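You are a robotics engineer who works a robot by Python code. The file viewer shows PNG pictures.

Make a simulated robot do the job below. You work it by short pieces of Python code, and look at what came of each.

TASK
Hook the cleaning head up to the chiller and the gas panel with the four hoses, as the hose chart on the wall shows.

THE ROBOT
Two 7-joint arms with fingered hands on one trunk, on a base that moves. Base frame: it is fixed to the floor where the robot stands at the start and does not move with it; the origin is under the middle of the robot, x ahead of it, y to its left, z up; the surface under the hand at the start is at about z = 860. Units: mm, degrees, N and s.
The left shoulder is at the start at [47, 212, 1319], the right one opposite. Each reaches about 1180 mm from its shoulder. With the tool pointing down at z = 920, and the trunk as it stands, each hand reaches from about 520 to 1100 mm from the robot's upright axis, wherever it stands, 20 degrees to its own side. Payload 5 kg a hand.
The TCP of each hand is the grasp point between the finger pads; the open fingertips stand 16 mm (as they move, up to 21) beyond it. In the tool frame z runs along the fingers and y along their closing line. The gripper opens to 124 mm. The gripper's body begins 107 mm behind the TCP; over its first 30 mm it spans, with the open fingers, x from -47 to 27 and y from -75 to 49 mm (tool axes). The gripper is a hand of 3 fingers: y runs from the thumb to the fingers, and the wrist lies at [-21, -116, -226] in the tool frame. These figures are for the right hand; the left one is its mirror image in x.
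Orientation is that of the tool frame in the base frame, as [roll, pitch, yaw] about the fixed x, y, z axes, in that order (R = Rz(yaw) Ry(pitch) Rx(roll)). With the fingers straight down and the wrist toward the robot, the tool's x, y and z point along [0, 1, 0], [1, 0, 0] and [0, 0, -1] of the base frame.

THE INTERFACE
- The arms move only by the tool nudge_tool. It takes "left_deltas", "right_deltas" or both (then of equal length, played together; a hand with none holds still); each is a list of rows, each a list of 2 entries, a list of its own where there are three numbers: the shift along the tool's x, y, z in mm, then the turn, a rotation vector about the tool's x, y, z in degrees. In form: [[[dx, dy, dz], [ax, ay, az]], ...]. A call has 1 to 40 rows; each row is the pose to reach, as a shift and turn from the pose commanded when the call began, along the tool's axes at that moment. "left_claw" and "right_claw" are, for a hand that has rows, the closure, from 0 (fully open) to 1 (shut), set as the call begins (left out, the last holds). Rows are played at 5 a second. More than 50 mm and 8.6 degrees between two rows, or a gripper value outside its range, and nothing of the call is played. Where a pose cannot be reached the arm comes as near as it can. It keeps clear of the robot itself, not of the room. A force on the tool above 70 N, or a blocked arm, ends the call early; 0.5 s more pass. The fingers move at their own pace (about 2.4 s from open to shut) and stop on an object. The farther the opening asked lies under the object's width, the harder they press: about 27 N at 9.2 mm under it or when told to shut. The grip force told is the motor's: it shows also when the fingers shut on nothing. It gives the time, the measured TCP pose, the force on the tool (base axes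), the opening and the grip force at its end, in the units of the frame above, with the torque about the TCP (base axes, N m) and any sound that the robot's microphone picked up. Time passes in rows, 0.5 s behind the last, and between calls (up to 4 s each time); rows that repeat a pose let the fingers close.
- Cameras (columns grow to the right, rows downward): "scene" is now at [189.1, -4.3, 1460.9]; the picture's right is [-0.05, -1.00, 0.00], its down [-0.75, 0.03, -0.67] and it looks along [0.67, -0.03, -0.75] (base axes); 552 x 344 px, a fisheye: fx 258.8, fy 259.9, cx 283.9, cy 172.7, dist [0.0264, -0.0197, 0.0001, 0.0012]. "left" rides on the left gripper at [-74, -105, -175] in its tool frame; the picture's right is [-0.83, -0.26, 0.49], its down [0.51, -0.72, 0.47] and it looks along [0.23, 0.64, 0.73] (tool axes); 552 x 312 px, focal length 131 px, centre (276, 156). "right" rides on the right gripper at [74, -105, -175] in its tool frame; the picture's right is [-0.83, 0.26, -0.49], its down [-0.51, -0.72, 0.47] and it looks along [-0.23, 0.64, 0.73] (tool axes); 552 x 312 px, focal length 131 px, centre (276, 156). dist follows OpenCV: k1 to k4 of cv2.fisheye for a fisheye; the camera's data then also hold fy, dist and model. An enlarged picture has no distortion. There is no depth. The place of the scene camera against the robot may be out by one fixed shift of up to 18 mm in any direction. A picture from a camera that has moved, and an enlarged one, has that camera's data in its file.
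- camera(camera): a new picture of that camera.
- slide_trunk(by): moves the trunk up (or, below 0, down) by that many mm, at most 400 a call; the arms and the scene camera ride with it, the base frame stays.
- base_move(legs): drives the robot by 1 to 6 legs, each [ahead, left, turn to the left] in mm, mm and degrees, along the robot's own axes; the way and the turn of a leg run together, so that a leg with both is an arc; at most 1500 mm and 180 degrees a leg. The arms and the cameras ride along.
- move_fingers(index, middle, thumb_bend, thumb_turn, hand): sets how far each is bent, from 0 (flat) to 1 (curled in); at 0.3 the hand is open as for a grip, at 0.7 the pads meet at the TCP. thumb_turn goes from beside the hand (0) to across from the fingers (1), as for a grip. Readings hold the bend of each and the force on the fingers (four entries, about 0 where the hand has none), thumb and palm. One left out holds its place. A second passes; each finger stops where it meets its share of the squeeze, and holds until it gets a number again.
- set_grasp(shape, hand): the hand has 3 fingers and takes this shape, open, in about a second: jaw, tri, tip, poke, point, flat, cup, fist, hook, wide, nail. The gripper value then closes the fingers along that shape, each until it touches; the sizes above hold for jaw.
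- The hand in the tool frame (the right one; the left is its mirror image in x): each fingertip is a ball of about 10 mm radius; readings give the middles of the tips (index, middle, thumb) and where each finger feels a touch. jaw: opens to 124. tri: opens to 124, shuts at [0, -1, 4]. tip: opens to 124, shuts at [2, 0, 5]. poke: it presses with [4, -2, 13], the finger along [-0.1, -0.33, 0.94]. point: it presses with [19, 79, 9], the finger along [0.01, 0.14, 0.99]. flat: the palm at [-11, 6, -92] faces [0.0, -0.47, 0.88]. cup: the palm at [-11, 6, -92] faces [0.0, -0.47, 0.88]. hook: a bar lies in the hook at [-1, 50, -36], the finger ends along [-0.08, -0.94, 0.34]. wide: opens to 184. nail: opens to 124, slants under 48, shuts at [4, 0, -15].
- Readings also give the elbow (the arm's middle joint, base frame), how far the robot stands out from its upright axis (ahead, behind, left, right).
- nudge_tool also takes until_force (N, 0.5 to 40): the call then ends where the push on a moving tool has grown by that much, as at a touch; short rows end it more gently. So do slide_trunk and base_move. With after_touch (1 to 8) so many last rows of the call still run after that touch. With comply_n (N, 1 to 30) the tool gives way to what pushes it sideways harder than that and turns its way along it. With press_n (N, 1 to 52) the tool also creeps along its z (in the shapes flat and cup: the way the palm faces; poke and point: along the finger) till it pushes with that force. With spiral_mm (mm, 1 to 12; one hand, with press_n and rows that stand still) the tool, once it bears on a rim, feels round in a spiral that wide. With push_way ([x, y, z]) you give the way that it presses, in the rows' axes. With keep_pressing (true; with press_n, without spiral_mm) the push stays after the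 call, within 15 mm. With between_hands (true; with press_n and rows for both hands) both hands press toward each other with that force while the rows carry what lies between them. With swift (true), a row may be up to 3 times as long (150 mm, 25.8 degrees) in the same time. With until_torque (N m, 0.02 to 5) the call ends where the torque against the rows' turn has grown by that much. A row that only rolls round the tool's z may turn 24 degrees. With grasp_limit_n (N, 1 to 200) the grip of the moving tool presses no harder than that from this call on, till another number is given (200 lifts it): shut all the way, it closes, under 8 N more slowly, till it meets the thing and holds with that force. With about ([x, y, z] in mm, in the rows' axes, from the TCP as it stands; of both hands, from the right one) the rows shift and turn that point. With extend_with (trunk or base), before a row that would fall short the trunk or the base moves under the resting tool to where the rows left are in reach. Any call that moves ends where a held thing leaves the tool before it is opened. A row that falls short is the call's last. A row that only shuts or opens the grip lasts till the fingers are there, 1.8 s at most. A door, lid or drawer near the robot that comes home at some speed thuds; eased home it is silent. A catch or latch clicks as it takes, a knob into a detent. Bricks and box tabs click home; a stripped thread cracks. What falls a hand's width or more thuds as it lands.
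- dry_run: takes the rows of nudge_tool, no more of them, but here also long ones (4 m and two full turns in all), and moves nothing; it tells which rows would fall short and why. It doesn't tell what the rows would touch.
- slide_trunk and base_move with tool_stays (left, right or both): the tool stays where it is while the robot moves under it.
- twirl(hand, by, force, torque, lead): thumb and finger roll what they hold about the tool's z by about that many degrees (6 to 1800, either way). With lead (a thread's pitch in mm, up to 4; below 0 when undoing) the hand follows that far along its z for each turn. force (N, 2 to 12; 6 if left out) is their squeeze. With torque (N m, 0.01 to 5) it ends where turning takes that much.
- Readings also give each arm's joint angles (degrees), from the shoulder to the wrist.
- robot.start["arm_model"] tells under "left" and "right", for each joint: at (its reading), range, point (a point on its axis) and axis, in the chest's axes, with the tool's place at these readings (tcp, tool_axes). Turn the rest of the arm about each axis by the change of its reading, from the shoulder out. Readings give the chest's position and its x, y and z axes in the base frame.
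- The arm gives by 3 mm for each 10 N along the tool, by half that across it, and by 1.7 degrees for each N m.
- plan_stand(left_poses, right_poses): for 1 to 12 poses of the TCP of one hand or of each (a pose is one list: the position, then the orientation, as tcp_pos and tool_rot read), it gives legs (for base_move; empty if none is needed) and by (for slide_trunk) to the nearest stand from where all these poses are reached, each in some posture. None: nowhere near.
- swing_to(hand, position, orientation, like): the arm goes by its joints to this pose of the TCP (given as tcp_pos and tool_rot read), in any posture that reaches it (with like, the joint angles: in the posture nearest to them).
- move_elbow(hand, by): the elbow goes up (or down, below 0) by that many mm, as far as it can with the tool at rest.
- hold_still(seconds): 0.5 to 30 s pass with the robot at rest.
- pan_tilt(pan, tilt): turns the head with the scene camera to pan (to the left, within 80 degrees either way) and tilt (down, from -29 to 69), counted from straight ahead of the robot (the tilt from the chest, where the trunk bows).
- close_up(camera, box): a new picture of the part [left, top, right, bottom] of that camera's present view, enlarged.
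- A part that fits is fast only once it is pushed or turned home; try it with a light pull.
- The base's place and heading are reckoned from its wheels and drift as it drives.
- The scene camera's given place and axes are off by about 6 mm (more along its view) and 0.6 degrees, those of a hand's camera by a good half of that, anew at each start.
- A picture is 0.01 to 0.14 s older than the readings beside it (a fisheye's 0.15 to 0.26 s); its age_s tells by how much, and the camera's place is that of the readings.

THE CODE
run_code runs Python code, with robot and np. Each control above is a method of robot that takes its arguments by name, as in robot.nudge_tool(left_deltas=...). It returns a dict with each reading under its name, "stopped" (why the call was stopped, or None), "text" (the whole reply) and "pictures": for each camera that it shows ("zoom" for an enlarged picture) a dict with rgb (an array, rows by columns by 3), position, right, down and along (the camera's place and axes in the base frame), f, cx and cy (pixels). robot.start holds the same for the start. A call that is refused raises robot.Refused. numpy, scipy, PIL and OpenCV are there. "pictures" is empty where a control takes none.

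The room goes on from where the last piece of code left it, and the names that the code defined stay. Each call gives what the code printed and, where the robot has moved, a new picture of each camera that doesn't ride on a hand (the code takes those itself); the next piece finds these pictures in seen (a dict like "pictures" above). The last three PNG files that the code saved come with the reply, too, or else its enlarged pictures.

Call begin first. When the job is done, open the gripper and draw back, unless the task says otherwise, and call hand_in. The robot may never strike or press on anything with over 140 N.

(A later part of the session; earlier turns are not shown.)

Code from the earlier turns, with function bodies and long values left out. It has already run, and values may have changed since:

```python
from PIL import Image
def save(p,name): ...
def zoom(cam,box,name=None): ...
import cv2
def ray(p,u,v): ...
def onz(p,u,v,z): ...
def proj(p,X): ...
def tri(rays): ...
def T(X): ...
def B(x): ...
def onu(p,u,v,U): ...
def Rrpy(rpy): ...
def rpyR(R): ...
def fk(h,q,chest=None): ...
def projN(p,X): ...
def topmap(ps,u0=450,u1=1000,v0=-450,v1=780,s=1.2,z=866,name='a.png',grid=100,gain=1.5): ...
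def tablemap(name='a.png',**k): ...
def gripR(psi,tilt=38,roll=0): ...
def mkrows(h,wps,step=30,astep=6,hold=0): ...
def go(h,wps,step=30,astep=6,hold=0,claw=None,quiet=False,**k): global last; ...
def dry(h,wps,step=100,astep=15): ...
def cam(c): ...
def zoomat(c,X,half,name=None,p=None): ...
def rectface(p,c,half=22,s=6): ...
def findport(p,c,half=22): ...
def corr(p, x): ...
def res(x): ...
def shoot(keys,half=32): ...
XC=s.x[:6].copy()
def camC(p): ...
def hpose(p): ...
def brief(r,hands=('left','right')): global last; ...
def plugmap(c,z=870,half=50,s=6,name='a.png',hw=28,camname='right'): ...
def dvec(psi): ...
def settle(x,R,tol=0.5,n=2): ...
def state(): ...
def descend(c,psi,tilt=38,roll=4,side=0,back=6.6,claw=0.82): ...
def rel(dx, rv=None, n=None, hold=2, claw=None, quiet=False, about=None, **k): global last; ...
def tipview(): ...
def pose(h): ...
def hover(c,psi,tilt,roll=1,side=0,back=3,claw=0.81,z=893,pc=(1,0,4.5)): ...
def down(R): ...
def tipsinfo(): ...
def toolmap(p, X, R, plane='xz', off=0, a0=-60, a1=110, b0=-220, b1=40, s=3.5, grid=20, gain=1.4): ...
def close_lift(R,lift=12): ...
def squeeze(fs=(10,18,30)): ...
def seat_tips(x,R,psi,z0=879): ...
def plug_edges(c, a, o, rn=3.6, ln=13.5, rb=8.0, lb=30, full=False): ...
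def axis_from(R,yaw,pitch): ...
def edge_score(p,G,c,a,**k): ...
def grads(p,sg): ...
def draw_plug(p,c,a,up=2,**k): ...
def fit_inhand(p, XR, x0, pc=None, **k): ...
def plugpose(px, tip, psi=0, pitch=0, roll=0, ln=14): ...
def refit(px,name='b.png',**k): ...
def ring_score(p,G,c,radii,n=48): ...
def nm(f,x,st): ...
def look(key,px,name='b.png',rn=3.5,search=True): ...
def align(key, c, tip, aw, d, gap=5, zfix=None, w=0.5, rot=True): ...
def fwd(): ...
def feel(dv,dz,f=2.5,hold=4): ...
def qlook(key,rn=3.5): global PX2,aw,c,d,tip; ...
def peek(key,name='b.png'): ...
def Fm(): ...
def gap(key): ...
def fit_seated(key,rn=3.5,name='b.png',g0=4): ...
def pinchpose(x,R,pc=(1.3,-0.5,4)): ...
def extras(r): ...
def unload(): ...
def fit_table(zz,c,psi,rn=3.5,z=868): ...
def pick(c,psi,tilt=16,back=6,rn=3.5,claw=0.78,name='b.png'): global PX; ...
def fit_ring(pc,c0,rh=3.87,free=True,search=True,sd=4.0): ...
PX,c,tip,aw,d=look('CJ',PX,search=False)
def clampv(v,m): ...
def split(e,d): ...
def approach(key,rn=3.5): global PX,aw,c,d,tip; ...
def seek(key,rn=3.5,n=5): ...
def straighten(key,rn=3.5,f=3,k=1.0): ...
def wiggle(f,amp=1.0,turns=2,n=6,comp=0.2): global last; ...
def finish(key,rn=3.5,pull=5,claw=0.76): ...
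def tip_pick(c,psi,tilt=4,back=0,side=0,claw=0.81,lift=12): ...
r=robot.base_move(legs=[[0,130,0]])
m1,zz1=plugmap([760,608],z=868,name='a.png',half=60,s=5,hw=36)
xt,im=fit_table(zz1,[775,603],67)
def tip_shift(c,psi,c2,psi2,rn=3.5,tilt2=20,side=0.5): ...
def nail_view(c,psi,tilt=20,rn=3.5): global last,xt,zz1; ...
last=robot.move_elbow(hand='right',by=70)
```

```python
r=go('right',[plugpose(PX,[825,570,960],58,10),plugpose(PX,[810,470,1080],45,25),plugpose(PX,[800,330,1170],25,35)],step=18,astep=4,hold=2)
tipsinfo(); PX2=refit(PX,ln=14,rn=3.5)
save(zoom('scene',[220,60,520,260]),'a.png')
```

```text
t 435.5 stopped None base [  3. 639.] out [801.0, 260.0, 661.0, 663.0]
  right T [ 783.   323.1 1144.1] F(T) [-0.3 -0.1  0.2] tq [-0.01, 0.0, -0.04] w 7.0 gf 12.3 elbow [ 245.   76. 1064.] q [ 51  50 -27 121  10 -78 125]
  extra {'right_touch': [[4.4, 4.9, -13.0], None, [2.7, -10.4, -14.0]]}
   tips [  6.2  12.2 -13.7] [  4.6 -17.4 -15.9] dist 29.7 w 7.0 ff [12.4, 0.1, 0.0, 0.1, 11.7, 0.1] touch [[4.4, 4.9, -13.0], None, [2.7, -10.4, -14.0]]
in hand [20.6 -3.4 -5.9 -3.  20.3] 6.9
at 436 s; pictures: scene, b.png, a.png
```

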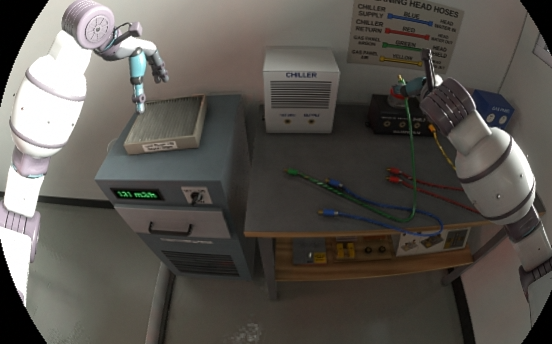

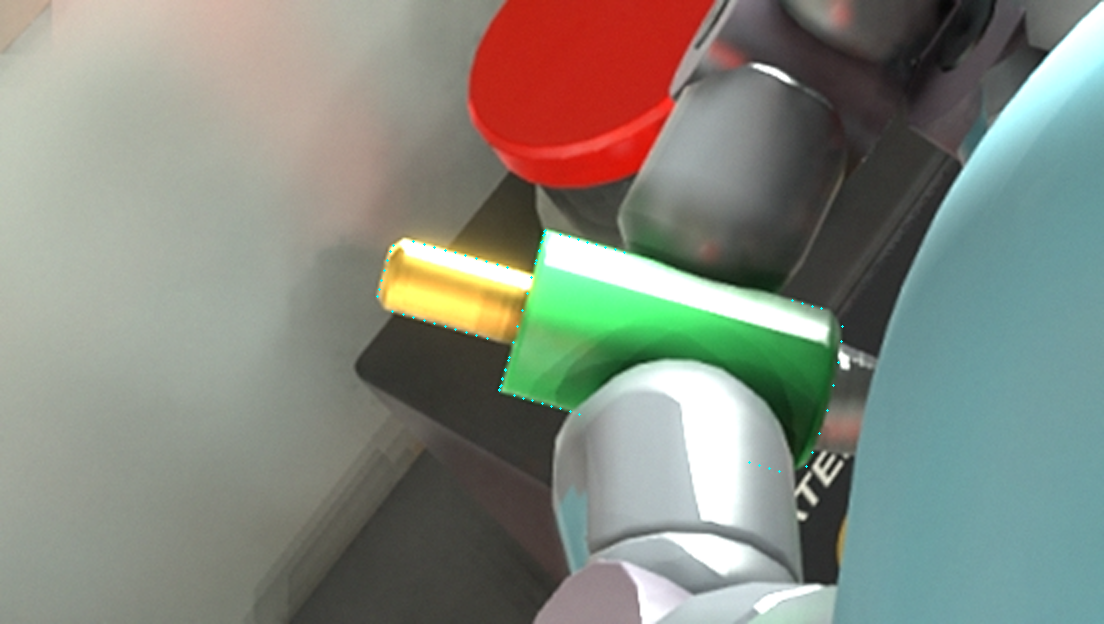

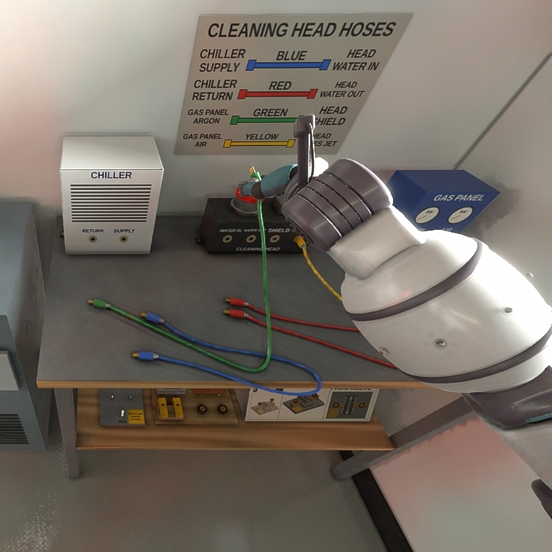

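```python
PX=np.array([20.3,-3,-5.3,-2.5,21.])
r=go('right',[plugpose(PX,[830,280,1270],15,38)],step=18,astep=4,hold=1)
r=robot.base_move(legs=[[5,-130,0]]); brief(r,('right',)); tipsinfo()
S1=cam('scene'); z1_=zoom('scene',[170,60,470,260])
r=robot.base_move(legs=[[5,-130,0]]); brief(r,('right',)); tipsinfo()
z2_=zoom('scene',[130,60,430,260])
Image.fromarray(np.hstack([z1_['rgb'],z2_['rgb']])).save('a.png')
```

```text
t 437.5 stopped None base [  3. 639.] out [826.0, 260.0, 661.0, 641.0]
  right T [ 815.1  270.5 1241.8] F(T) [-0.1  0.6 -0.1] tq [0.0, 0.01, 0.0] w 6.7 gf 12.3 elbow [ 309.   98. 1094.] q [ 63  46 -26 116  10 -92 123]
  extra {'right_touch': [[5.1, 5.3, -13.2], None, [3.5, -9.9, -13.8]]}
t 440.1 stopped None base [  8. 514.] out [825.0, 260.0, 660.0, 642.0]
  right T [ 820.7  148.  1241.3] F(T) [-0.8 -0.6 -1.2] tq [0.06, -0.06, 0.02] w 6.8 gf 12.4 elbow [ 319.  -30. 1092.] q [ 63  46 -26 116  10 -92 123]
  extra {'right_touch': [[4.8, 4.6, -12.6], None, [2.9, -9.8, -13.9]]}
   tips [  6.2  12.2 -13.7] [  4.6 -17.4 -15.9] dist 29.7 w 6.8 ff [12.0, 0.0, 0.1, 0.0, 11.8, 0.0] touch [[4.8, 4.6, -12.6], None, [2.9, -9.8, -13.9]]
t 442.6 stopped None base [ 16. 385.] out [825.0, 260.0, 661.0, 641.0]
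  right T [ 826.3   18.4 1241.3] F(T) [-0.8  0.9 -0.6] tq [-0.01, -0.03, -0.05] w 6.6 gf 26.9 elbow [ 322. -162. 1095.] q [ 63  46 -26 116  10 -92 123]
  extra {'right_touch': [[5.3, 5.4, -13.0], None, [3.7, -10.1, -14.3]]}
   tips [  6.3  11.5 -14.7] [  3.3 -17.5 -17.7] dist 29.3 w 6.6 ff [22.7, 0.0, 0.0, 0.0, 22.9, 0.0] touch [[5.3, 5.4, -13.0], None, [3.7, -10.1, -14.3]]
at 443 s; pictures: scene, a.png
```

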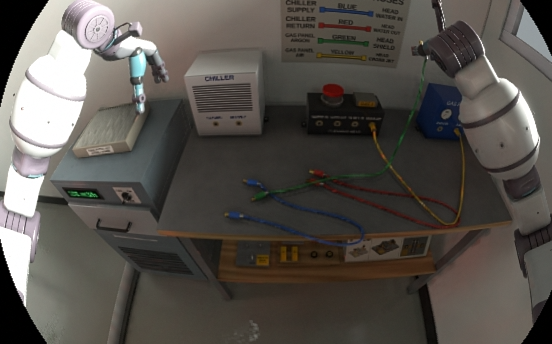

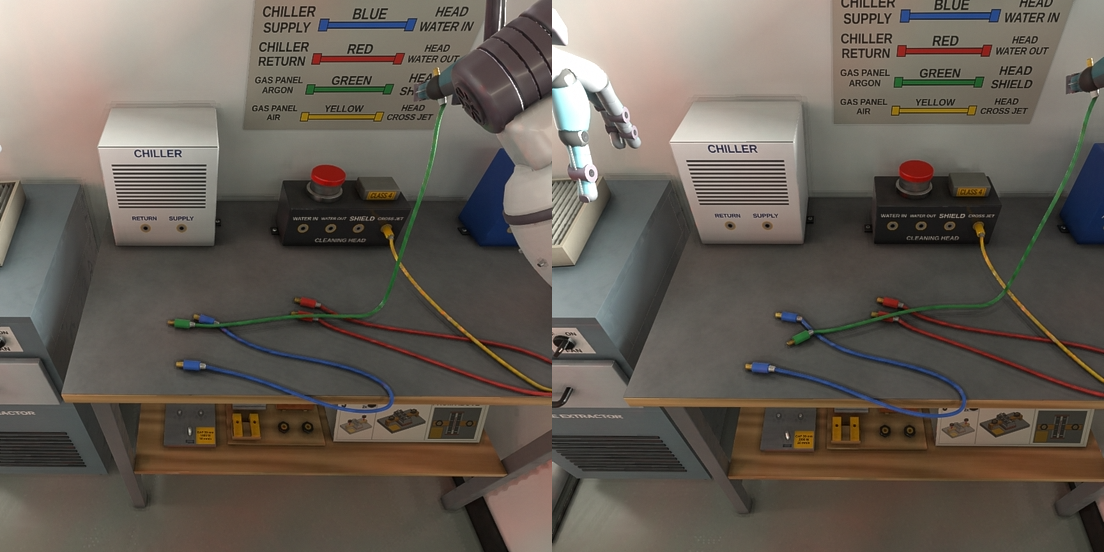

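```python
r=go('right',[plugpose(PX,[835,0,1380],10,42)],step=15,astep=4,hold=2)
z1_=zoom('scene',[210,110,410,250])
r=go('right',[plugpose(PX,[835,-50,1430],5,45)],step=15,astep=4,hold=2); tipsinfo()
z2_=zoom('scene',[210,110,410,250])
Image.fromarray(np.hstack([z1_['rgb'],z2_['rgb']])).save('a.png')
```

```text
t 445.5 stopped None base [ 16. 385.] out [819.0, 260.0, 661.0, 633.0]
  right T [ 821.1   -6.2 1349.7] F(T) [-0.1 -0.4 -0.5] tq [-0.03, -0.04, 0.03] w 6.0 gf 27.2 elbow [ 362. -157. 1138.] q [  73   44  -24  115   10 -100  121]
  extra {'right_touch': [[5.2, 4.3, -11.5], None, [4.5, -9.9, -12.7]]}
t 447.6 stopped None base [ 16. 385.] out [814.0, 260.0, 661.0, 640.0]
  right T [ 820.1  -52.6 1400.4] F(T) [-0.1  0.  -0.7] tq [0.02, -0.04, -0.02] w 6.0 gf 25.9 elbow [ 370. -160. 1159.] q [  76   46  -23  112    8 -100  121]
  extra {'right_touch': [[2.8, 5.0, -8.5], None, [3.3, -8.8, -9.5]]}
   tips [  6.4  11.8 -13.5] [  5.  -16.9 -15.9] dist 28.8 w 6.0 ff [15.3, 0.0, 0.0, 0.1, 15.4, 0.0] touch [[2.8, 5.0, -8.5], None, [3.3, -8.8, -9.5]]
at 448 s; pictures: scene, a.png
```

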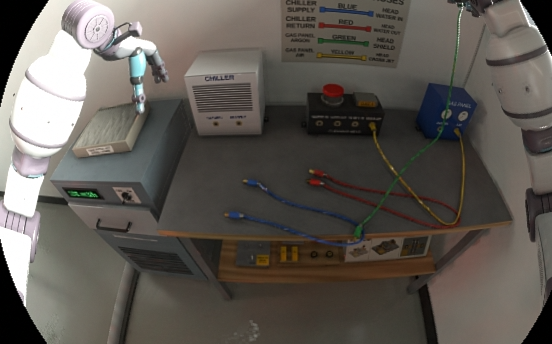

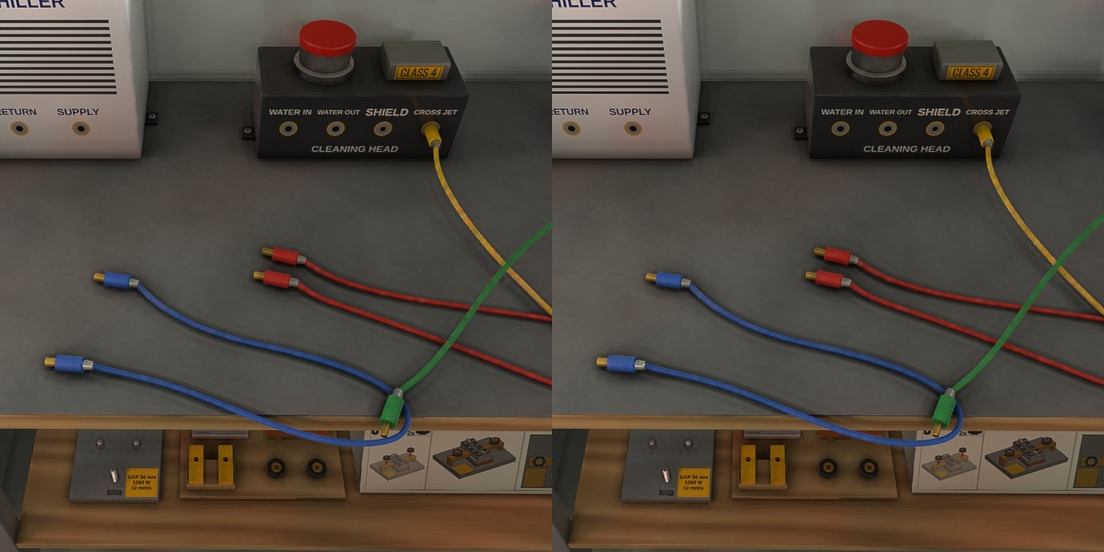

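```python
X,R=pose('right'); save(zoomat('right',T(X+R@np.array([10,0,-8])),24),'b.png')
save(zoom('scene',[330,0,552,260]),'a.png')
S=cam('scene'); print(T(onz(S,358,231,868)))
last=robot.hold_still(seconds=1); tipsinfo()
```

```text
[527.31 187.69 868.  ]
   tips [  6.4  11.8 -13.5] [  5.  -16.2 -15.9] dist 28.1 w 5.2 ff [23.4, 0.0, 0.0, 0.0, 22.8, 0.0] touch [[2.7, 5.2, -8.4], None, [2.2, -9.1, -9.6]]
at 449 s; pictures: scene, b.png, a.png
```

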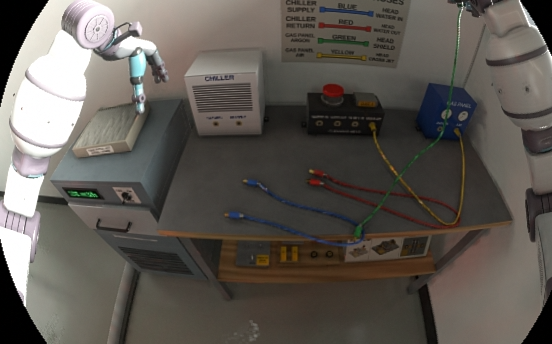

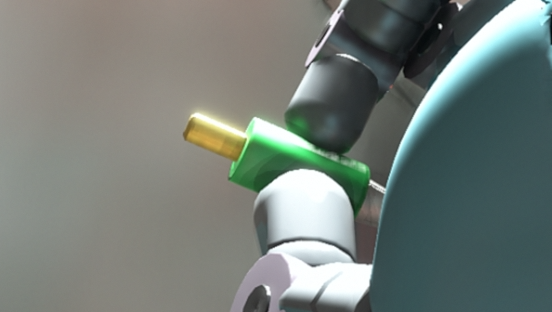

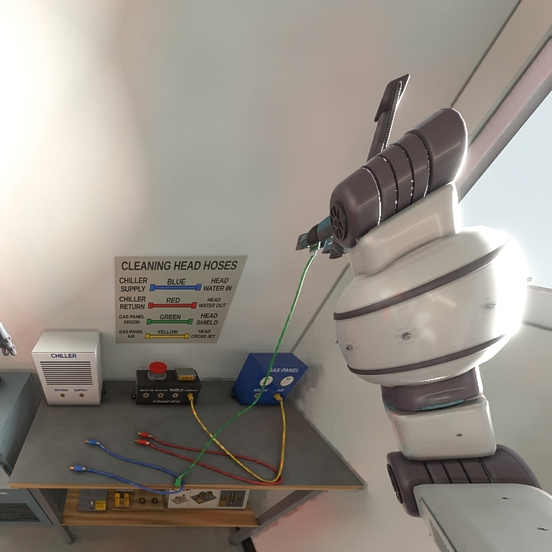

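```python
dry('right',[([830,0,1500],gripR(10,70)),([820,60,1640],gripR(10,78))])
r=go('right',[([840,-10,1480],gripR(8,70))],step=10,astep=3,hold=3); tipsinfo()
z1_=zoom('scene',[260,110,460,250])
r=go('right',[([845,30,1540],gripR(10,74))],step=8,astep=3,hold=3); tipsinfo()
z2_=zoom('scene',[260,110,460,250])
Image.fromarray(np.hstack([z1_['rgb'],z2_['rgb']])).save('a.png')
```

```text
every row is in reach
right fingertips at the last pose, as now bent (base frame): [[779.0, -233.0, 1648.0], [723.0, -208.0, 1643.0], [782.0, -205.0, 1648.0]]
t 451.2 stopped None base [ 16. 385.] out [835.0, 260.0, 661.0, 611.0]
  right T [ 840.9  -11.1 1479.7] F(T) [-0.1 -0.2 -0.3] tq [-0.01, 0.03, 0.02] w 5.2 gf 27.1 elbow [ 411. -132. 1196.] q [ 85  41 -25 108   8 -99 117]
  extra {'right_touch': [[2.0, 5.1, -8.3], None, [2.9, -8.8, -8.7]]}
   tips [  6.4  11.8 -13.5] [  5.  -16.2 -15.9] dist 28.1 w 5.2 ff [23.5, 0.0, 0.0, 0.0, 22.6, 0.1] touch [[2.0, 5.1, -8.3], None, [2.9, -8.8, -8.7]]
t 453.9 stopped None base [ 16. 385.] out [841.0, 260.0, 661.0, 581.0]
  right T [ 845.4   32.1 1537.6] F(T) [-0.2 -0.  -0.6] tq [0.01, -0.05, 0.04] w 4.8 gf 27.4 elbow [ 445. -103. 1224.] q [ 91  37 -27 106   7 -99 117]
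  extra {'right_touch': [[2.1, 5.7, -7.7], None, [4.6, -7.8, -8.4]]}
   tips [  6.4  11.8 -13.5] [  4.5 -16.3 -15.6] dist 28.2 w 4.8 ff [23.2, 0.0, 0.1, 0.1, 23.6, 0.1] touch [[2.1, 5.7, -7.7], None, [4.6, -7.8, -8.4]]
at 455 s; pictures: scene, a.png
```

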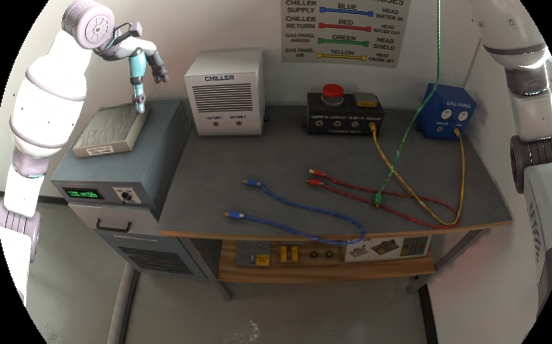

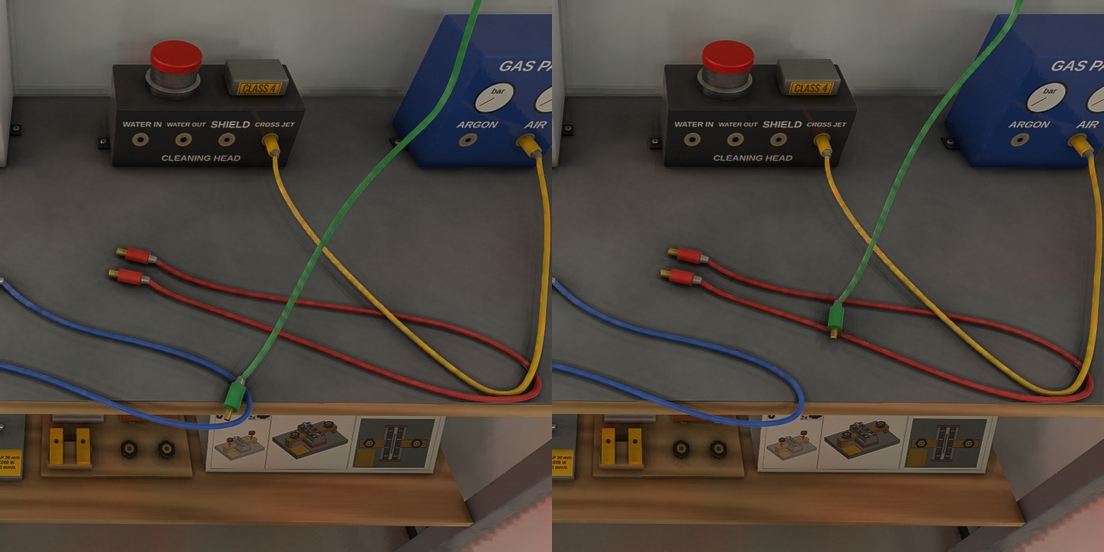

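```python
r=go('right',[([835,45,1600],gripR(10,76))],step=7,astep=3,hold=6); tipsinfo()
z1_=zoom('scene',[260,80,460,220])
r=go('right',[([835,140,1625],gripR(15,78))],step=8,astep=3,hold=10); tipsinfo()
z2_=zoom('scene',[260,80,460,220])
Image.fromarray(np.hstack([z1_['rgb'],z2_['rgb']])).save('a.png')
X,R=pose('right'); pr=cam('right'); save(pr,'b.png')
```

```text
t 458.1 stopped None base [ 16. 385.] out [830.0, 260.0, 661.0, 565.0]
  right T [ 835.4   45.7 1599.8] F(T) [ 0.1  0.1 -0.8] tq [0.01, -0.01, -0.02] w 5.6 gf 26.8 elbow [ 461.  -86. 1263.] q [  97   35  -27  104    7 -101  116]
  extra {'right_touch': [[3.4, 5.2, -8.1], None, [5.9, -9.3, -10.9]]}
   tips [  7.5  11.9 -13.3] [  3.4 -15.7 -17.2] dist 28.2 w 5.6 ff [23.8, 0.0, 0.1, 0.0, 23.4, 0.0] touch [[3.4, 5.2, -8.1], None, [5.9, -9.3, -10.9]]
t 464.0 stopped None base [ 16. 385.] out [832.0, 260.0, 661.0, 510.0]
  right T [ 833.4  139.8 1625.6] F(T) [-0.2  0.  -0.7] tq [0.01, -0.05, 0.03] w 5.5 gf 27.2 elbow [ 494.  -37. 1283.] q [ 100   28  -30  104    5 -102  118]
  extra {'right_touch': [[2.4, 4.7, -7.6], None, [1.5, -8.6, -10.5]]}
   tips [  6.4  11.5 -13.7] [  3.4 -15.7 -17.2] dist 27.6 w 5.5 ff [25.6, 0.0, 0.1, 0.1, 25.2, 0.0] touch [[2.4, 4.7, -7.6], None, [1.5, -8.6, -10.5]]
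at 465 s; pictures: scene, a.png, b.png
```

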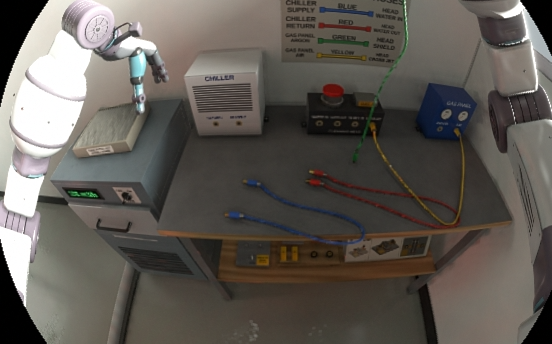

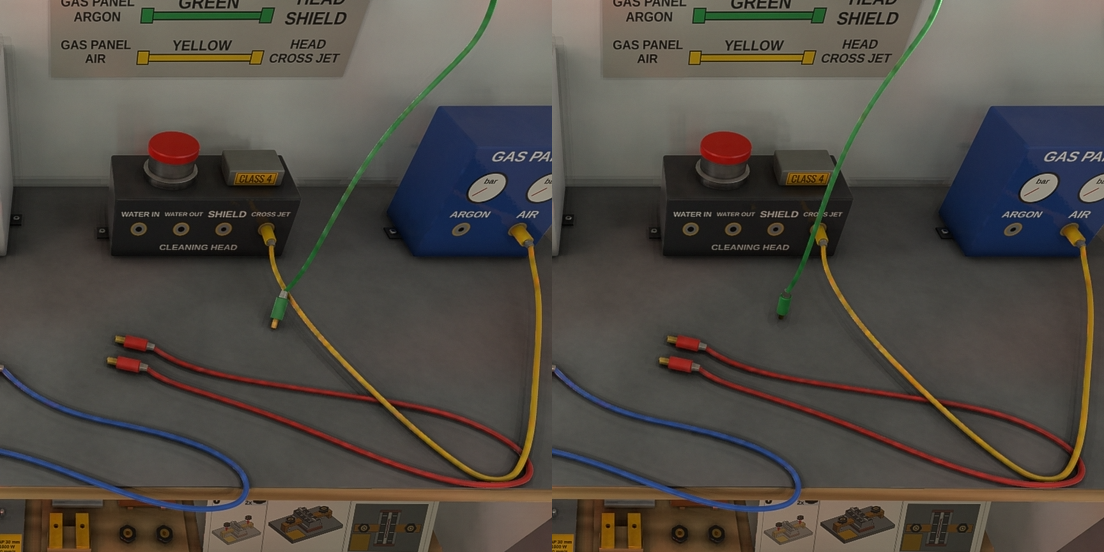

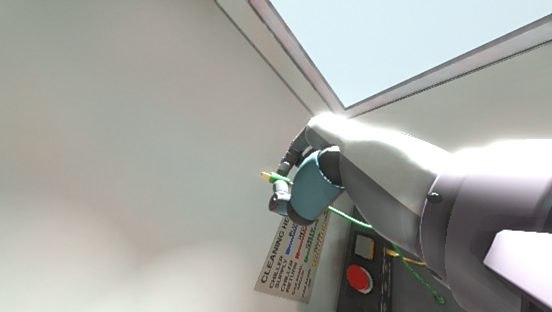

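```python
zh=corr(zoom('right',[395,250,485,312]),XC); save(zh,'b.png'); zs=zoom('scene',[325,130,395,190]); save(zs,'a.png')
def greenblob(p):
    f=p['rgb'].astype(int); m=((f[...,1]-f[...,0]>22)&(f[...,1]-f[...,2]>12)).astype(np.uint8)
    dt=cv2.distanceTransform(m,cv2.DIST_L2,5); y,x=np.unravel_index(np.argmax(cv2.GaussianBlur(dt,(0,0),3)),dt.shape); return x,y
a,b=greenblob(zh),greenblob(zs); print(a,b)
Xg,e=tri([ray(zh,*a),ray(zs,*b)]); print(T(Xg),e)
```

```text
(np.int64(282), np.int64(256)) (np.int64(225), np.int64(260))
[780.35 157.6  891.42] [1.7, 1.7]
at 465 s; pictures: b.png, a.png
```

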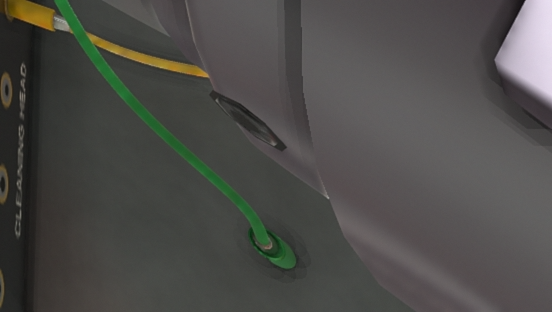

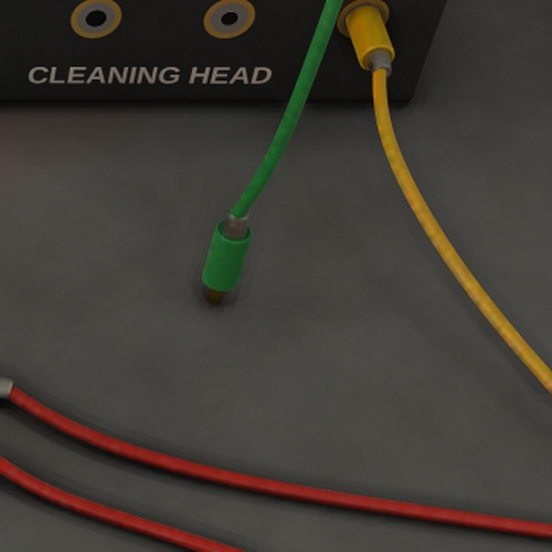

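```python
r=go('right',[([850,180,1635],gripR(18,78))],step=8,astep=3,hold=5,quiet=True)
r=go('right',[([845,175,1612],gripR(18,78)),([760,100,1560],gripR(20,76)),([690,10,1430],gripR(15,70))],step=14,astep=3,hold=3); tipsinfo()
z1_=zoom('scene',[260,80,480,240])
r=go('right',[([670,-80,1280],gripR(5,60))],step=14,astep=3,hold=3); tipsinfo()
z2_=zoom('scene',[260,80,480,240])
Image.fromarray(np.hstack([z1_['rgb'],z2_['rgb']])).save('a.png')
```

```text
t 473.8 stopped None base [ 16. 385.] out [801.0, 260.0, 661.0, 664.0]
  right T [ 691.    11.8 1434.3] F(T) [-0.3 -0.1 -0.6] tq [-0.01, 0.01, -0.03] w 6.6 gf 12.1 elbow [ 328. -185. 1145.] q [  70   49  -12  132   19 -106  119]
  extra {'right_touch': [[2.0, 4.0, -9.0], None, [3.0, -9.2, -11.8]]}
   tips [  5.   11.4 -15.5] [  4.3 -17.7 -15.8] dist 29.1 w 6.6 ff [11.7, 0.1, 0.0, 0.0, 11.3, 0.0] touch [[2.0, 4.0, -9.0], None, [3.0, -9.2, -11.8]]
t 477.2 stopped None base [ 16. 385.] out [801.0, 260.0, 661.0, 710.0]
  right T [ 670.8  -81.5 1276.9] F(T) [-0.   0.  -0.7] tq [-0.01, -0.02, 0.0] w 6.6 gf 12.0 elbow [ 206. -226. 1095.] q [  44   57   -3  134   15 -101  123]
  extra {'right_touch': [[2.1, 3.7, -9.9], None, [3.3, -10.2, -12.1]]}
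   tips [  5.   11.4 -15.5] [  4.3 -17.7 -15.8] dist 29.1 w 6.6 ff [11.7, 0.0, 0.0, 0.0, 11.2, 0.0] touch [[2.1, 3.7, -9.9], None, [3.3, -10.2, -12.1]]
at 477 s; pictures: scene, a.png
```

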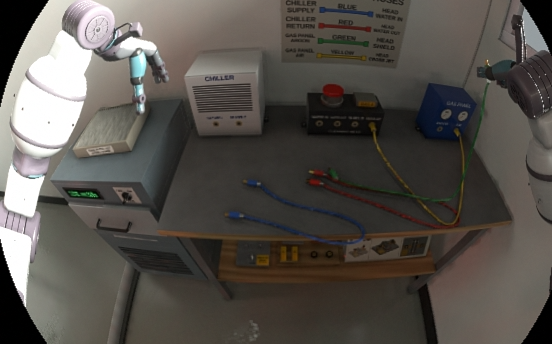

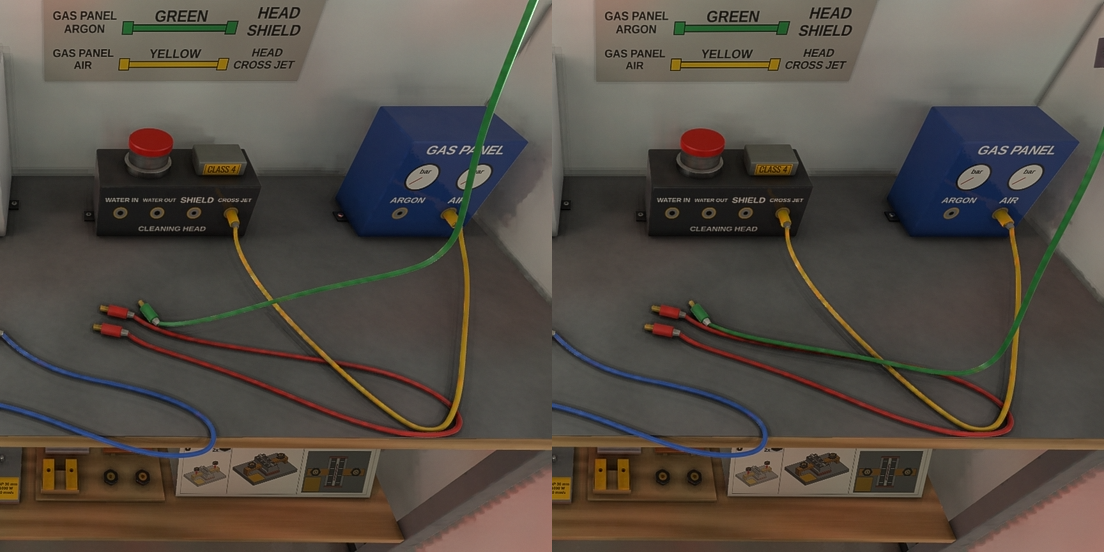

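```python
r=go('right',[([760,-160,1120],gripR(0,40)),([820,-195,980],gripR(5,18)),([830,-195,905],gripR(10,6))],step=14,astep=3,hold=3); tipsinfo()
PX=refit(np.array([22,-2,-8,0,3.]),ln=14,rn=3.5)
ps=tablemap()
```

```text
t 484.5 stopped None base [ 16. 385.] out [864.0, 260.0, 661.0, 645.0]
  right T [ 828.2 -195.   905.2] F(T) [ 0.3 -0.4 -0.6] tq [0.01, -0.02, 0.0] w 5.9 gf 12.1 elbow [ 330. -142. 1076.] q [ 62  43 -31  74  15 -93  88]
  extra {'right_touch': [[4.4, 4.6, -8.9], None, [3.1, -9.6, -9.9]]}
   tips [  7.   10.7 -14.2] [  3.4 -16.8 -16.1] dist 27.8 w 5.9 ff [11.2, 0.0, 0.0, 0.1, 11.0, 0.0] touch [[4.4, 4.6, -8.9], None, [3.1, -9.6, -9.9]]
in hand [18.7  1.4  1.2 10.8 26.4] 3.63
at 485 s; pictures: scene, b.png, a.png
```

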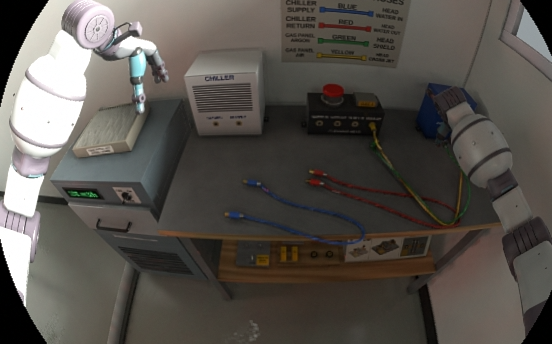

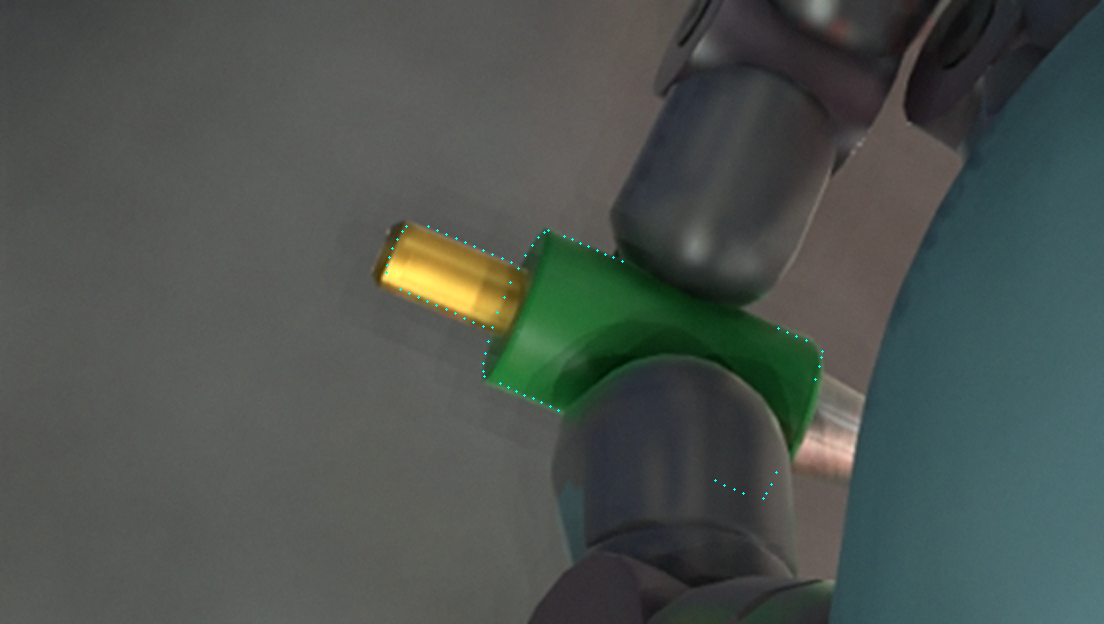

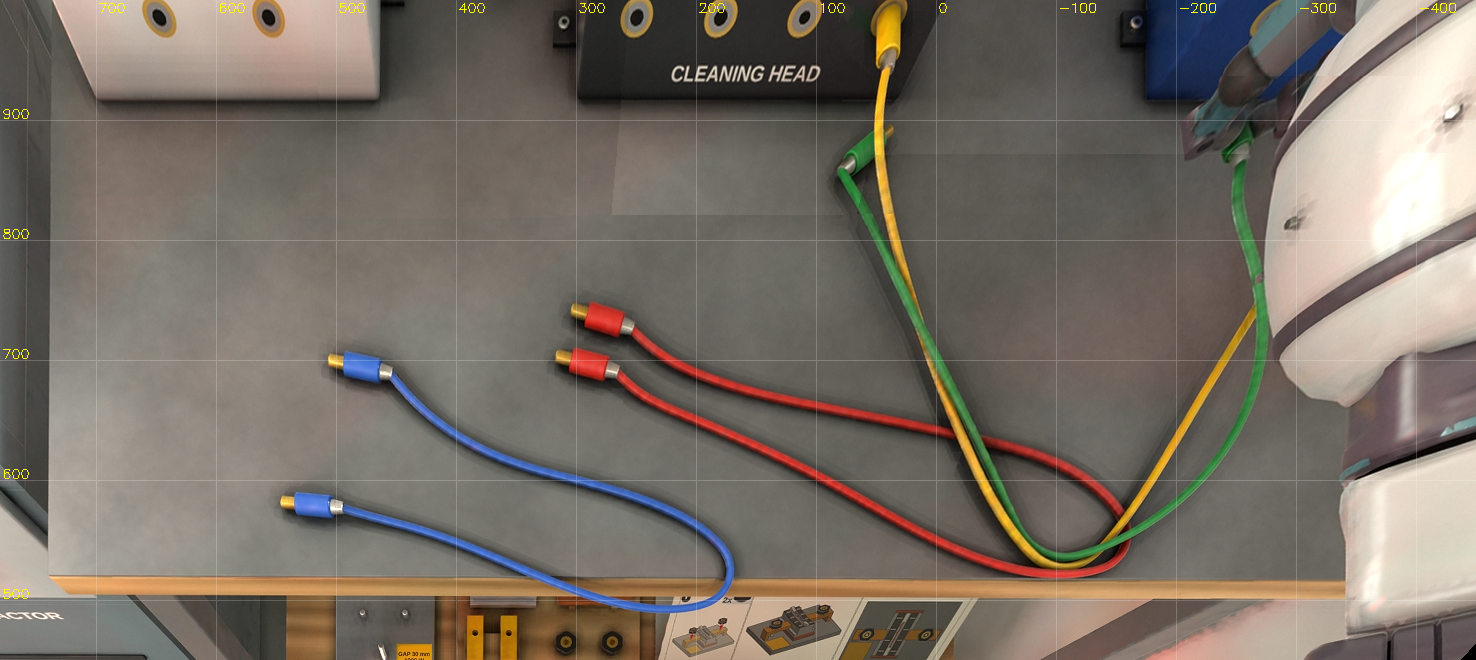

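```python
r=go('right',[([810,-130,915],gripR(25,6)),([790,-50,915],gripR(40,6))],step=10,astep=3,hold=3); tipsinfo()
ps=tablemap()
X,R=pose('right'); save(zoomat('right',[830,100,880],60),'b.png')
```

```text
t 488.5 stopped None base [ 16. 385.] out [830.0, 260.0, 661.0, 647.0]
  right T [789.  -50.7 914.9] F(T) [ 0.3  0.7 -0.1] tq [-0.03, -0.02, 0.0] w 5.9 gf 11.5 elbow [ 282. -169. 1063.] q [ 55  47 -34  96  23 -88  77]
  extra {'right_touch': [[3.8, 4.8, -8.5], None, [3.3, -10.5, -9.8]]}
   tips [  7.   10.7 -14.2] [  3.4 -16.8 -16.1] dist 27.8 w 5.9 ff [10.7, 0.0, 0.0, 0.1, 10.4, 0.0] touch [[3.8, 4.8, -8.5], None, [3.3, -10.5, -9.8]]
at 489 s; pictures: scene, a.png, b.png
```

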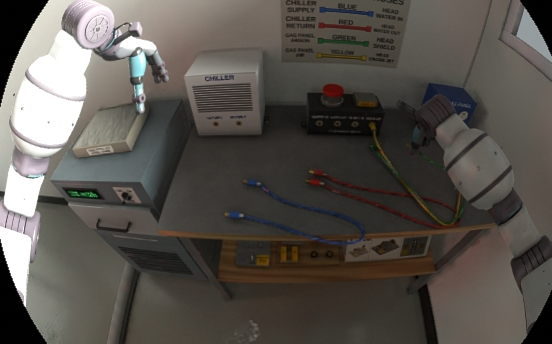

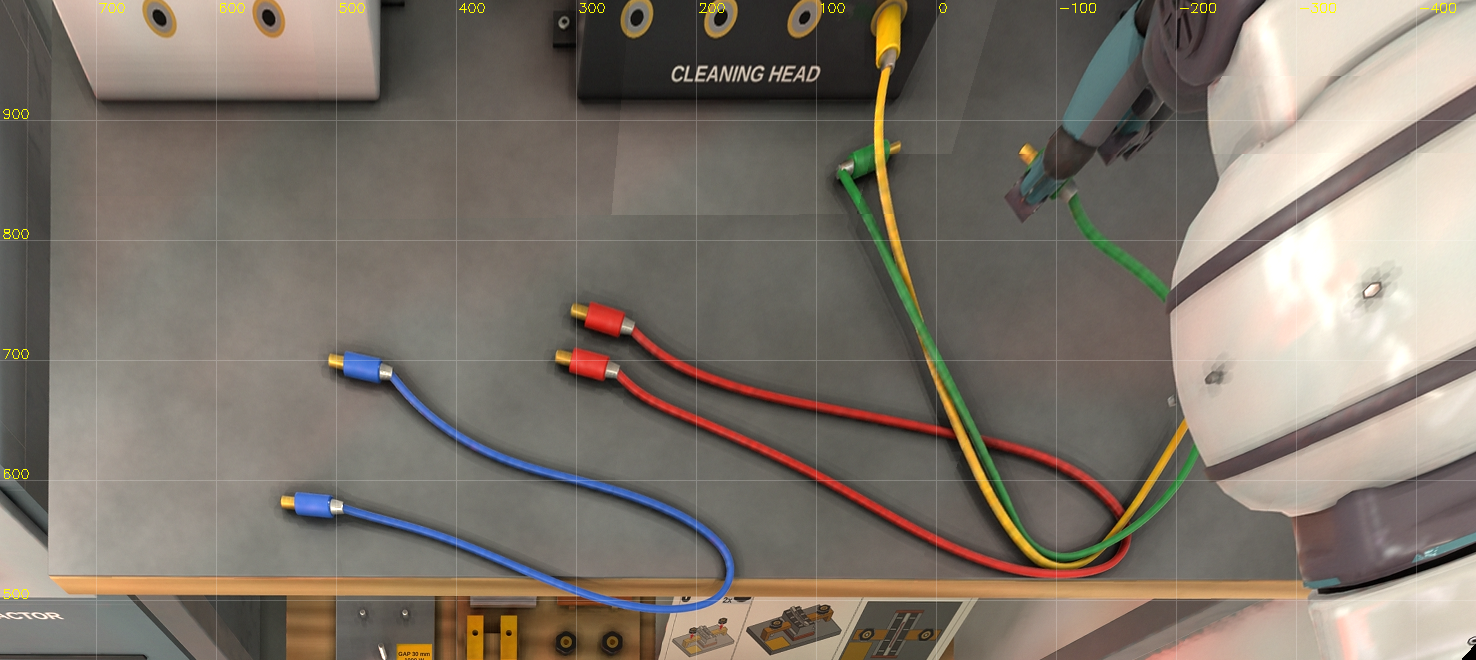

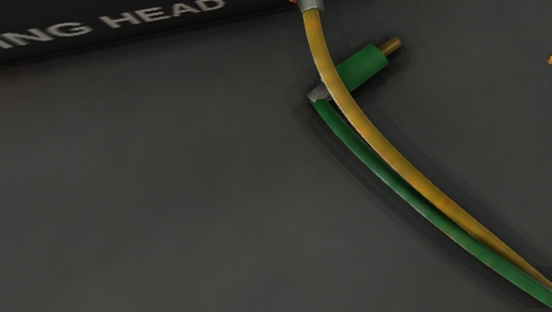

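```python
dry('right',[([700,-30,1200],gripR(20,50)),([720,60,1450],gripR(20,72)),([820,200,1630],gripR(25,78)),([850,380,1630],gripR(35,78))])
r=go('right',[([760,-50,1020],gripR(35,25)),([700,-30,1200],gripR(20,50))],step=15,astep=3.5,hold=2); tipsinfo()
z1_=zoom('scene',[260,80,480,240])
r=go('right',[([690,20,1340],gripR(20,65)),([700,80,1450],gripR(20,72))],step=12,astep=3,hold=3); tipsinfo()
z2_=zoom('scene',[260,80,480,240])
Image.fromarray(np.hstack([z1_['rgb'],z2_['rgb']])).save('a.png')
```

```text
every row is in reach
right fingertips at the last pose, as now bent (base frame): [[919.0, 55.0, 1641.0], [857.0, 53.0, 1634.0], [909.0, 82.0, 1638.0]]
t 493.3 stopped None base [ 16. 385.] out [801.0, 260.0, 661.0, 703.0]
  right T [ 698.   -29.7 1200.3] F(T) [ 0.1 -0.4 -0.3] tq [-0.04, -0.02, 0.01] w 5.9 gf 11.4 elbow [ 202. -222. 1086.] q [ 42  56  -6 130  23 -93 114]
  extra {'right_touch': [[3.9, 4.8, -9.1], None, [2.8, -9.0, -10.0]]}
   tips [  7.   10.7 -14.2] [  3.4 -16.8 -16.1] dist 27.8 w 5.9 ff [10.7, 0.0, 0.1, 0.1, 10.3, 0.0] touch [[3.9, 4.8, -9.1], None, [2.8, -9.0, -10.0]]
t 499.0 stopped None base [ 16. 385.] out [801.0, 260.0, 661.0, 621.0]
  right T [ 701.7   81.3 1451.7] F(T) [-0.   0.3 -0.4] tq [-0.01, -0.03, 0.02] w 5.5 gf 12.5 elbow [ 378. -142. 1151.] q [  75   42  -17  132   17 -107  119]
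  extra {'right_touch': [[2.8, 5.1, -9.3], None, [2.9, -9.3, -9.3]]}
   tips [  5.9  11.  -14.1] [  3.4 -16.8 -16.1] dist 28.0 w 5.5 ff [10.6, 0.0, 0.0, 0.0, 10.1, 0.0] touch [[2.8, 5.1, -9.3], None, [2.9, -9.3, -9.3]]
at 499 s; pictures: scene, a.png
```

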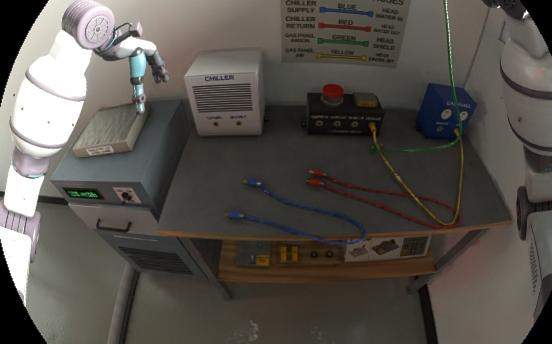

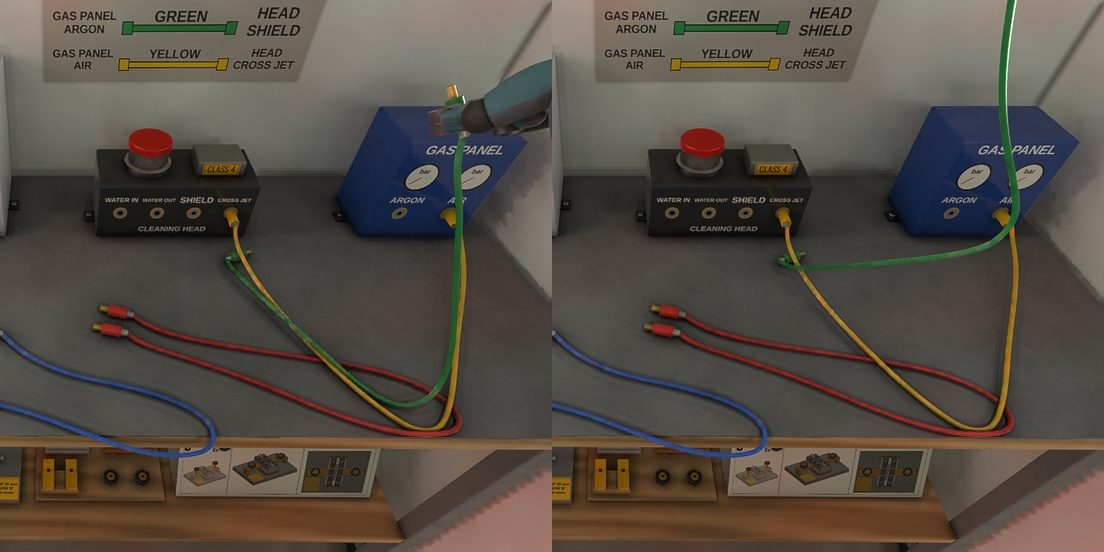

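```python
r=go('right',[([730,200,1500],gripR(28,75)),([760,270,1560],gripR(32,77))],step=9,astep=3,hold=3); tipsinfo()
z1_=zoom('scene',[230,60,450,220])
Image.fromarray(z1_['rgb']).save('a.png')
```

```text
t 505.2 stopped None base [ 16. 385.] out [801.0, 260.0, 661.0, 478.0]
  right T [ 759.7  269.4 1558.6] F(T) [ 0.2 -0.1 -0.5] tq [0.01, -0.03, -0.02] w 4.9 gf 27.7 elbow [ 495.   -8. 1228.] q [  93   24  -29  119   14 -104  119]
  extra {'right_touch': [[5.2, 5.0, -9.3], None, [5.4, -10.5, -8.4]]}
   tips [  7.7  10.7 -14.6] [  3.4 -16.8 -16.1] dist 27.9 w 4.9 ff [23.0, 0.0, 0.0, 0.0, 22.5, 0.0] touch [[5.2, 5.0, -9.3], None, [5.4, -10.5, -8.4]]
at 506 s; pictures: scene, a.png
```

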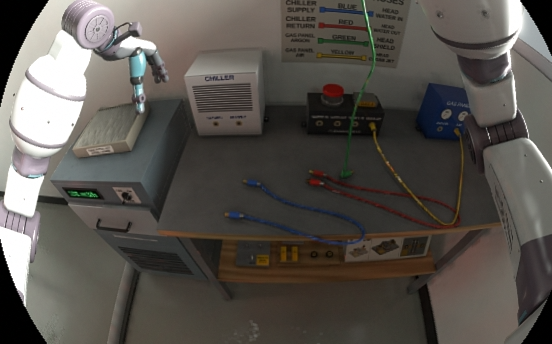

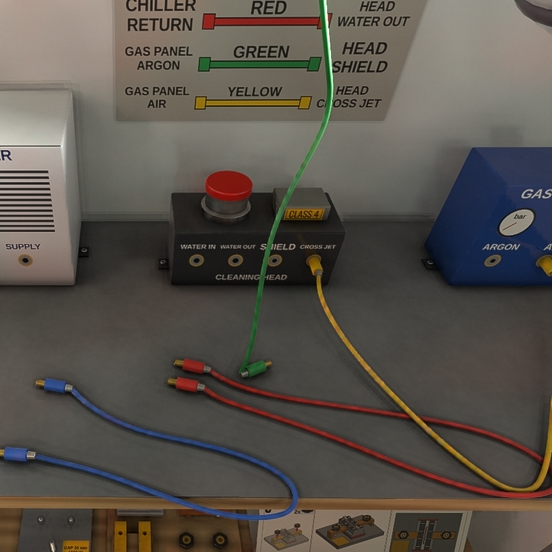

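```python
r=go('right',[([790,250,1645],gripR(32,78)),([840,300,1665],gripR(34,78)),([845,410,1665],gripR(38,78))],step=9,astep=3,hold=10); tipsinfo()
z1_=zoom('scene',[190,60,410,220])
Image.fromarray(z1_['rgb']).save('a.png'); save(cam('right'),'b.png')
```

```text
Traceback (most recent call last):
  File "code92", line 1, in <module>
    r=go('right',[([790,250,1645],gripR(32,78)),([840,300,1665],gripR(34,78)),([845,410,1665],gripR(38,78))],step=9,astep=3,hold=10); tipsinfo()
  File "code9", line 25, in go
    r=robot.nudge_tool(**a,**k); last=r
Refused: the rows must be a list of 1 to 40 entries
at 507 s; pictures: none, as the robot has not moved
```

```python
r=go('right',[([790,250,1645],gripR(32,78)),([840,300,1665],gripR(34,78))],step=9,astep=3,hold=2,quiet=True)
r=go('right',[([845,410,1665],gripR(38,78))],step=9,astep=3,hold=12); tipsinfo()
z1_=zoom('scene',[190,60,410,220])
Image.fromarray(z1_['rgb']).save('a.png'); save(cam('right'),'b.png')
```

```text
t 517.1 stopped None base [ 16. 385.] out [856.0, 260.0, 661.0, 380.0]
  right T [ 846.6  406.3 1666.2] F(T) [-0.1  0.1 -0.9] tq [0.04, 0.0, 0.01] w 4.9 gf 26.4 elbow [ 533.   91. 1346.] q [109  12 -39  94  16 -93 122]
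  extra {'right_touch': [[5.7, 4.6, -9.4], None, [5.1, -8.8, -8.8]]}
   tips [  7.7  10.7 -14.6] [  3.4 -16.8 -16.1] dist 27.9 w 4.9 ff [23.2, 0.1, 0.0, 0.1, 23.0, 0.1] touch [[5.7, 4.6, -9.4], None, [5.1, -8.8, -8.8]]
at 518 s; pictures: scene, a.png, b.png
```

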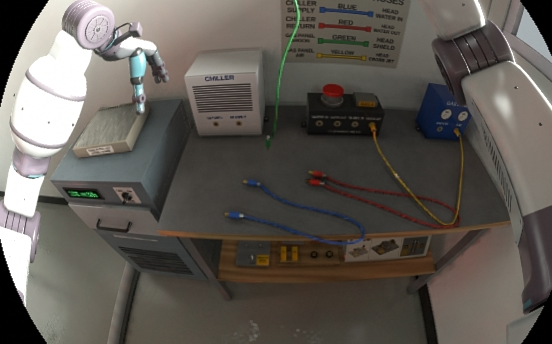

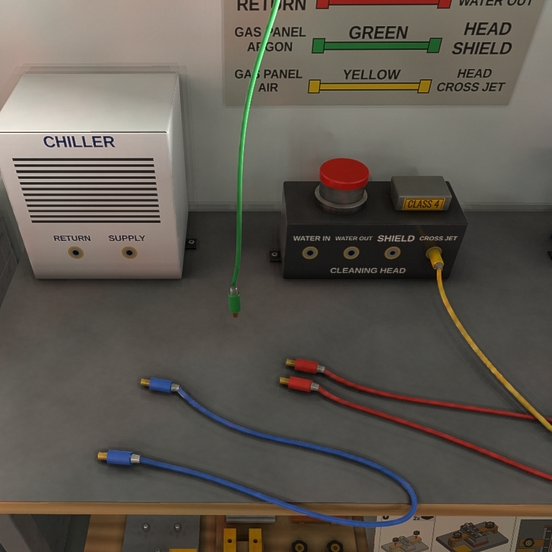

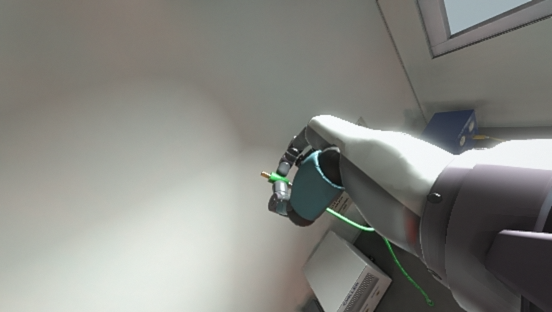

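```python
r=go('right',[([885,385,1660],gripR(34,78))],step=7,astep=3,hold=8,quiet=True)
r=go('right',[([880,365,1622],gripR(32,78)),([850,270,1570],gripR(25,76)),([810,150,1440],gripR(12,70))],step=13,astep=3,hold=2); tipsinfo()
z1_=zoom('scene',[230,70,480,240])
r=go('right',[([790,10,1270],gripR(-5,58))],step=14,astep=3,hold=3); tipsinfo()
z2_=zoom('scene',[230,70,480,240])
Image.fromarray(np.hstack([z1_['rgb'],z2_['rgb']])).save('a.png')
```

```text
t 531.7 stopped None base [ 16. 385.] out [805.0, 260.0, 661.0, 573.0]
  right T [ 808.   144.4 1437.8] F(T) [ 0.2 -0.5 -0.6] tq [-0.03, -0.04, -0.02] w 5.5 gf 12.4 elbow [ 441.  -97. 1206.] q [  88   37  -39  117    7 -108  129]
  extra {'right_touch': [[4.2, 3.4, -9.7], None, [2.5, -10.3, -8.4]]}
   tips [  6.2  10.7 -13.6] [  5.1 -16.8 -16.4] dist 27.7 w 5.5 ff [11.2, 0.0, 0.1, 0.0, 11.4, 0.0] touch [[4.2, 3.4, -9.7], None, [2.5, -10.3, -8.4]]
t 535.9 stopped None base [ 16. 385.] out [801.0, 260.0, 661.0, 634.0]
  right T [ 792.7   13.3 1271. ] F(T) [-0.1 -0.2 -0.4] tq [-0.01, -0.02, -0.02] w 5.5 gf 12.2 elbow [ 363. -155. 1148.] q [  75   46  -39  117    4 -114  134]
  extra {'right_touch': [[3.9, 5.2, -10.3], None, [3.1, -10.3, -8.8]]}
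   tips [  6.2  10.7 -13.6] [  4.4 -17.2 -15.7] dist 28.0 w 5.5 ff [11.2, 0.0, 0.0, 0.0, 11.1, 0.1] touch [[3.9, 5.2, -10.3], None, [3.1, -10.3, -8.8]]
at 536 s; pictures: scene, a.png
```

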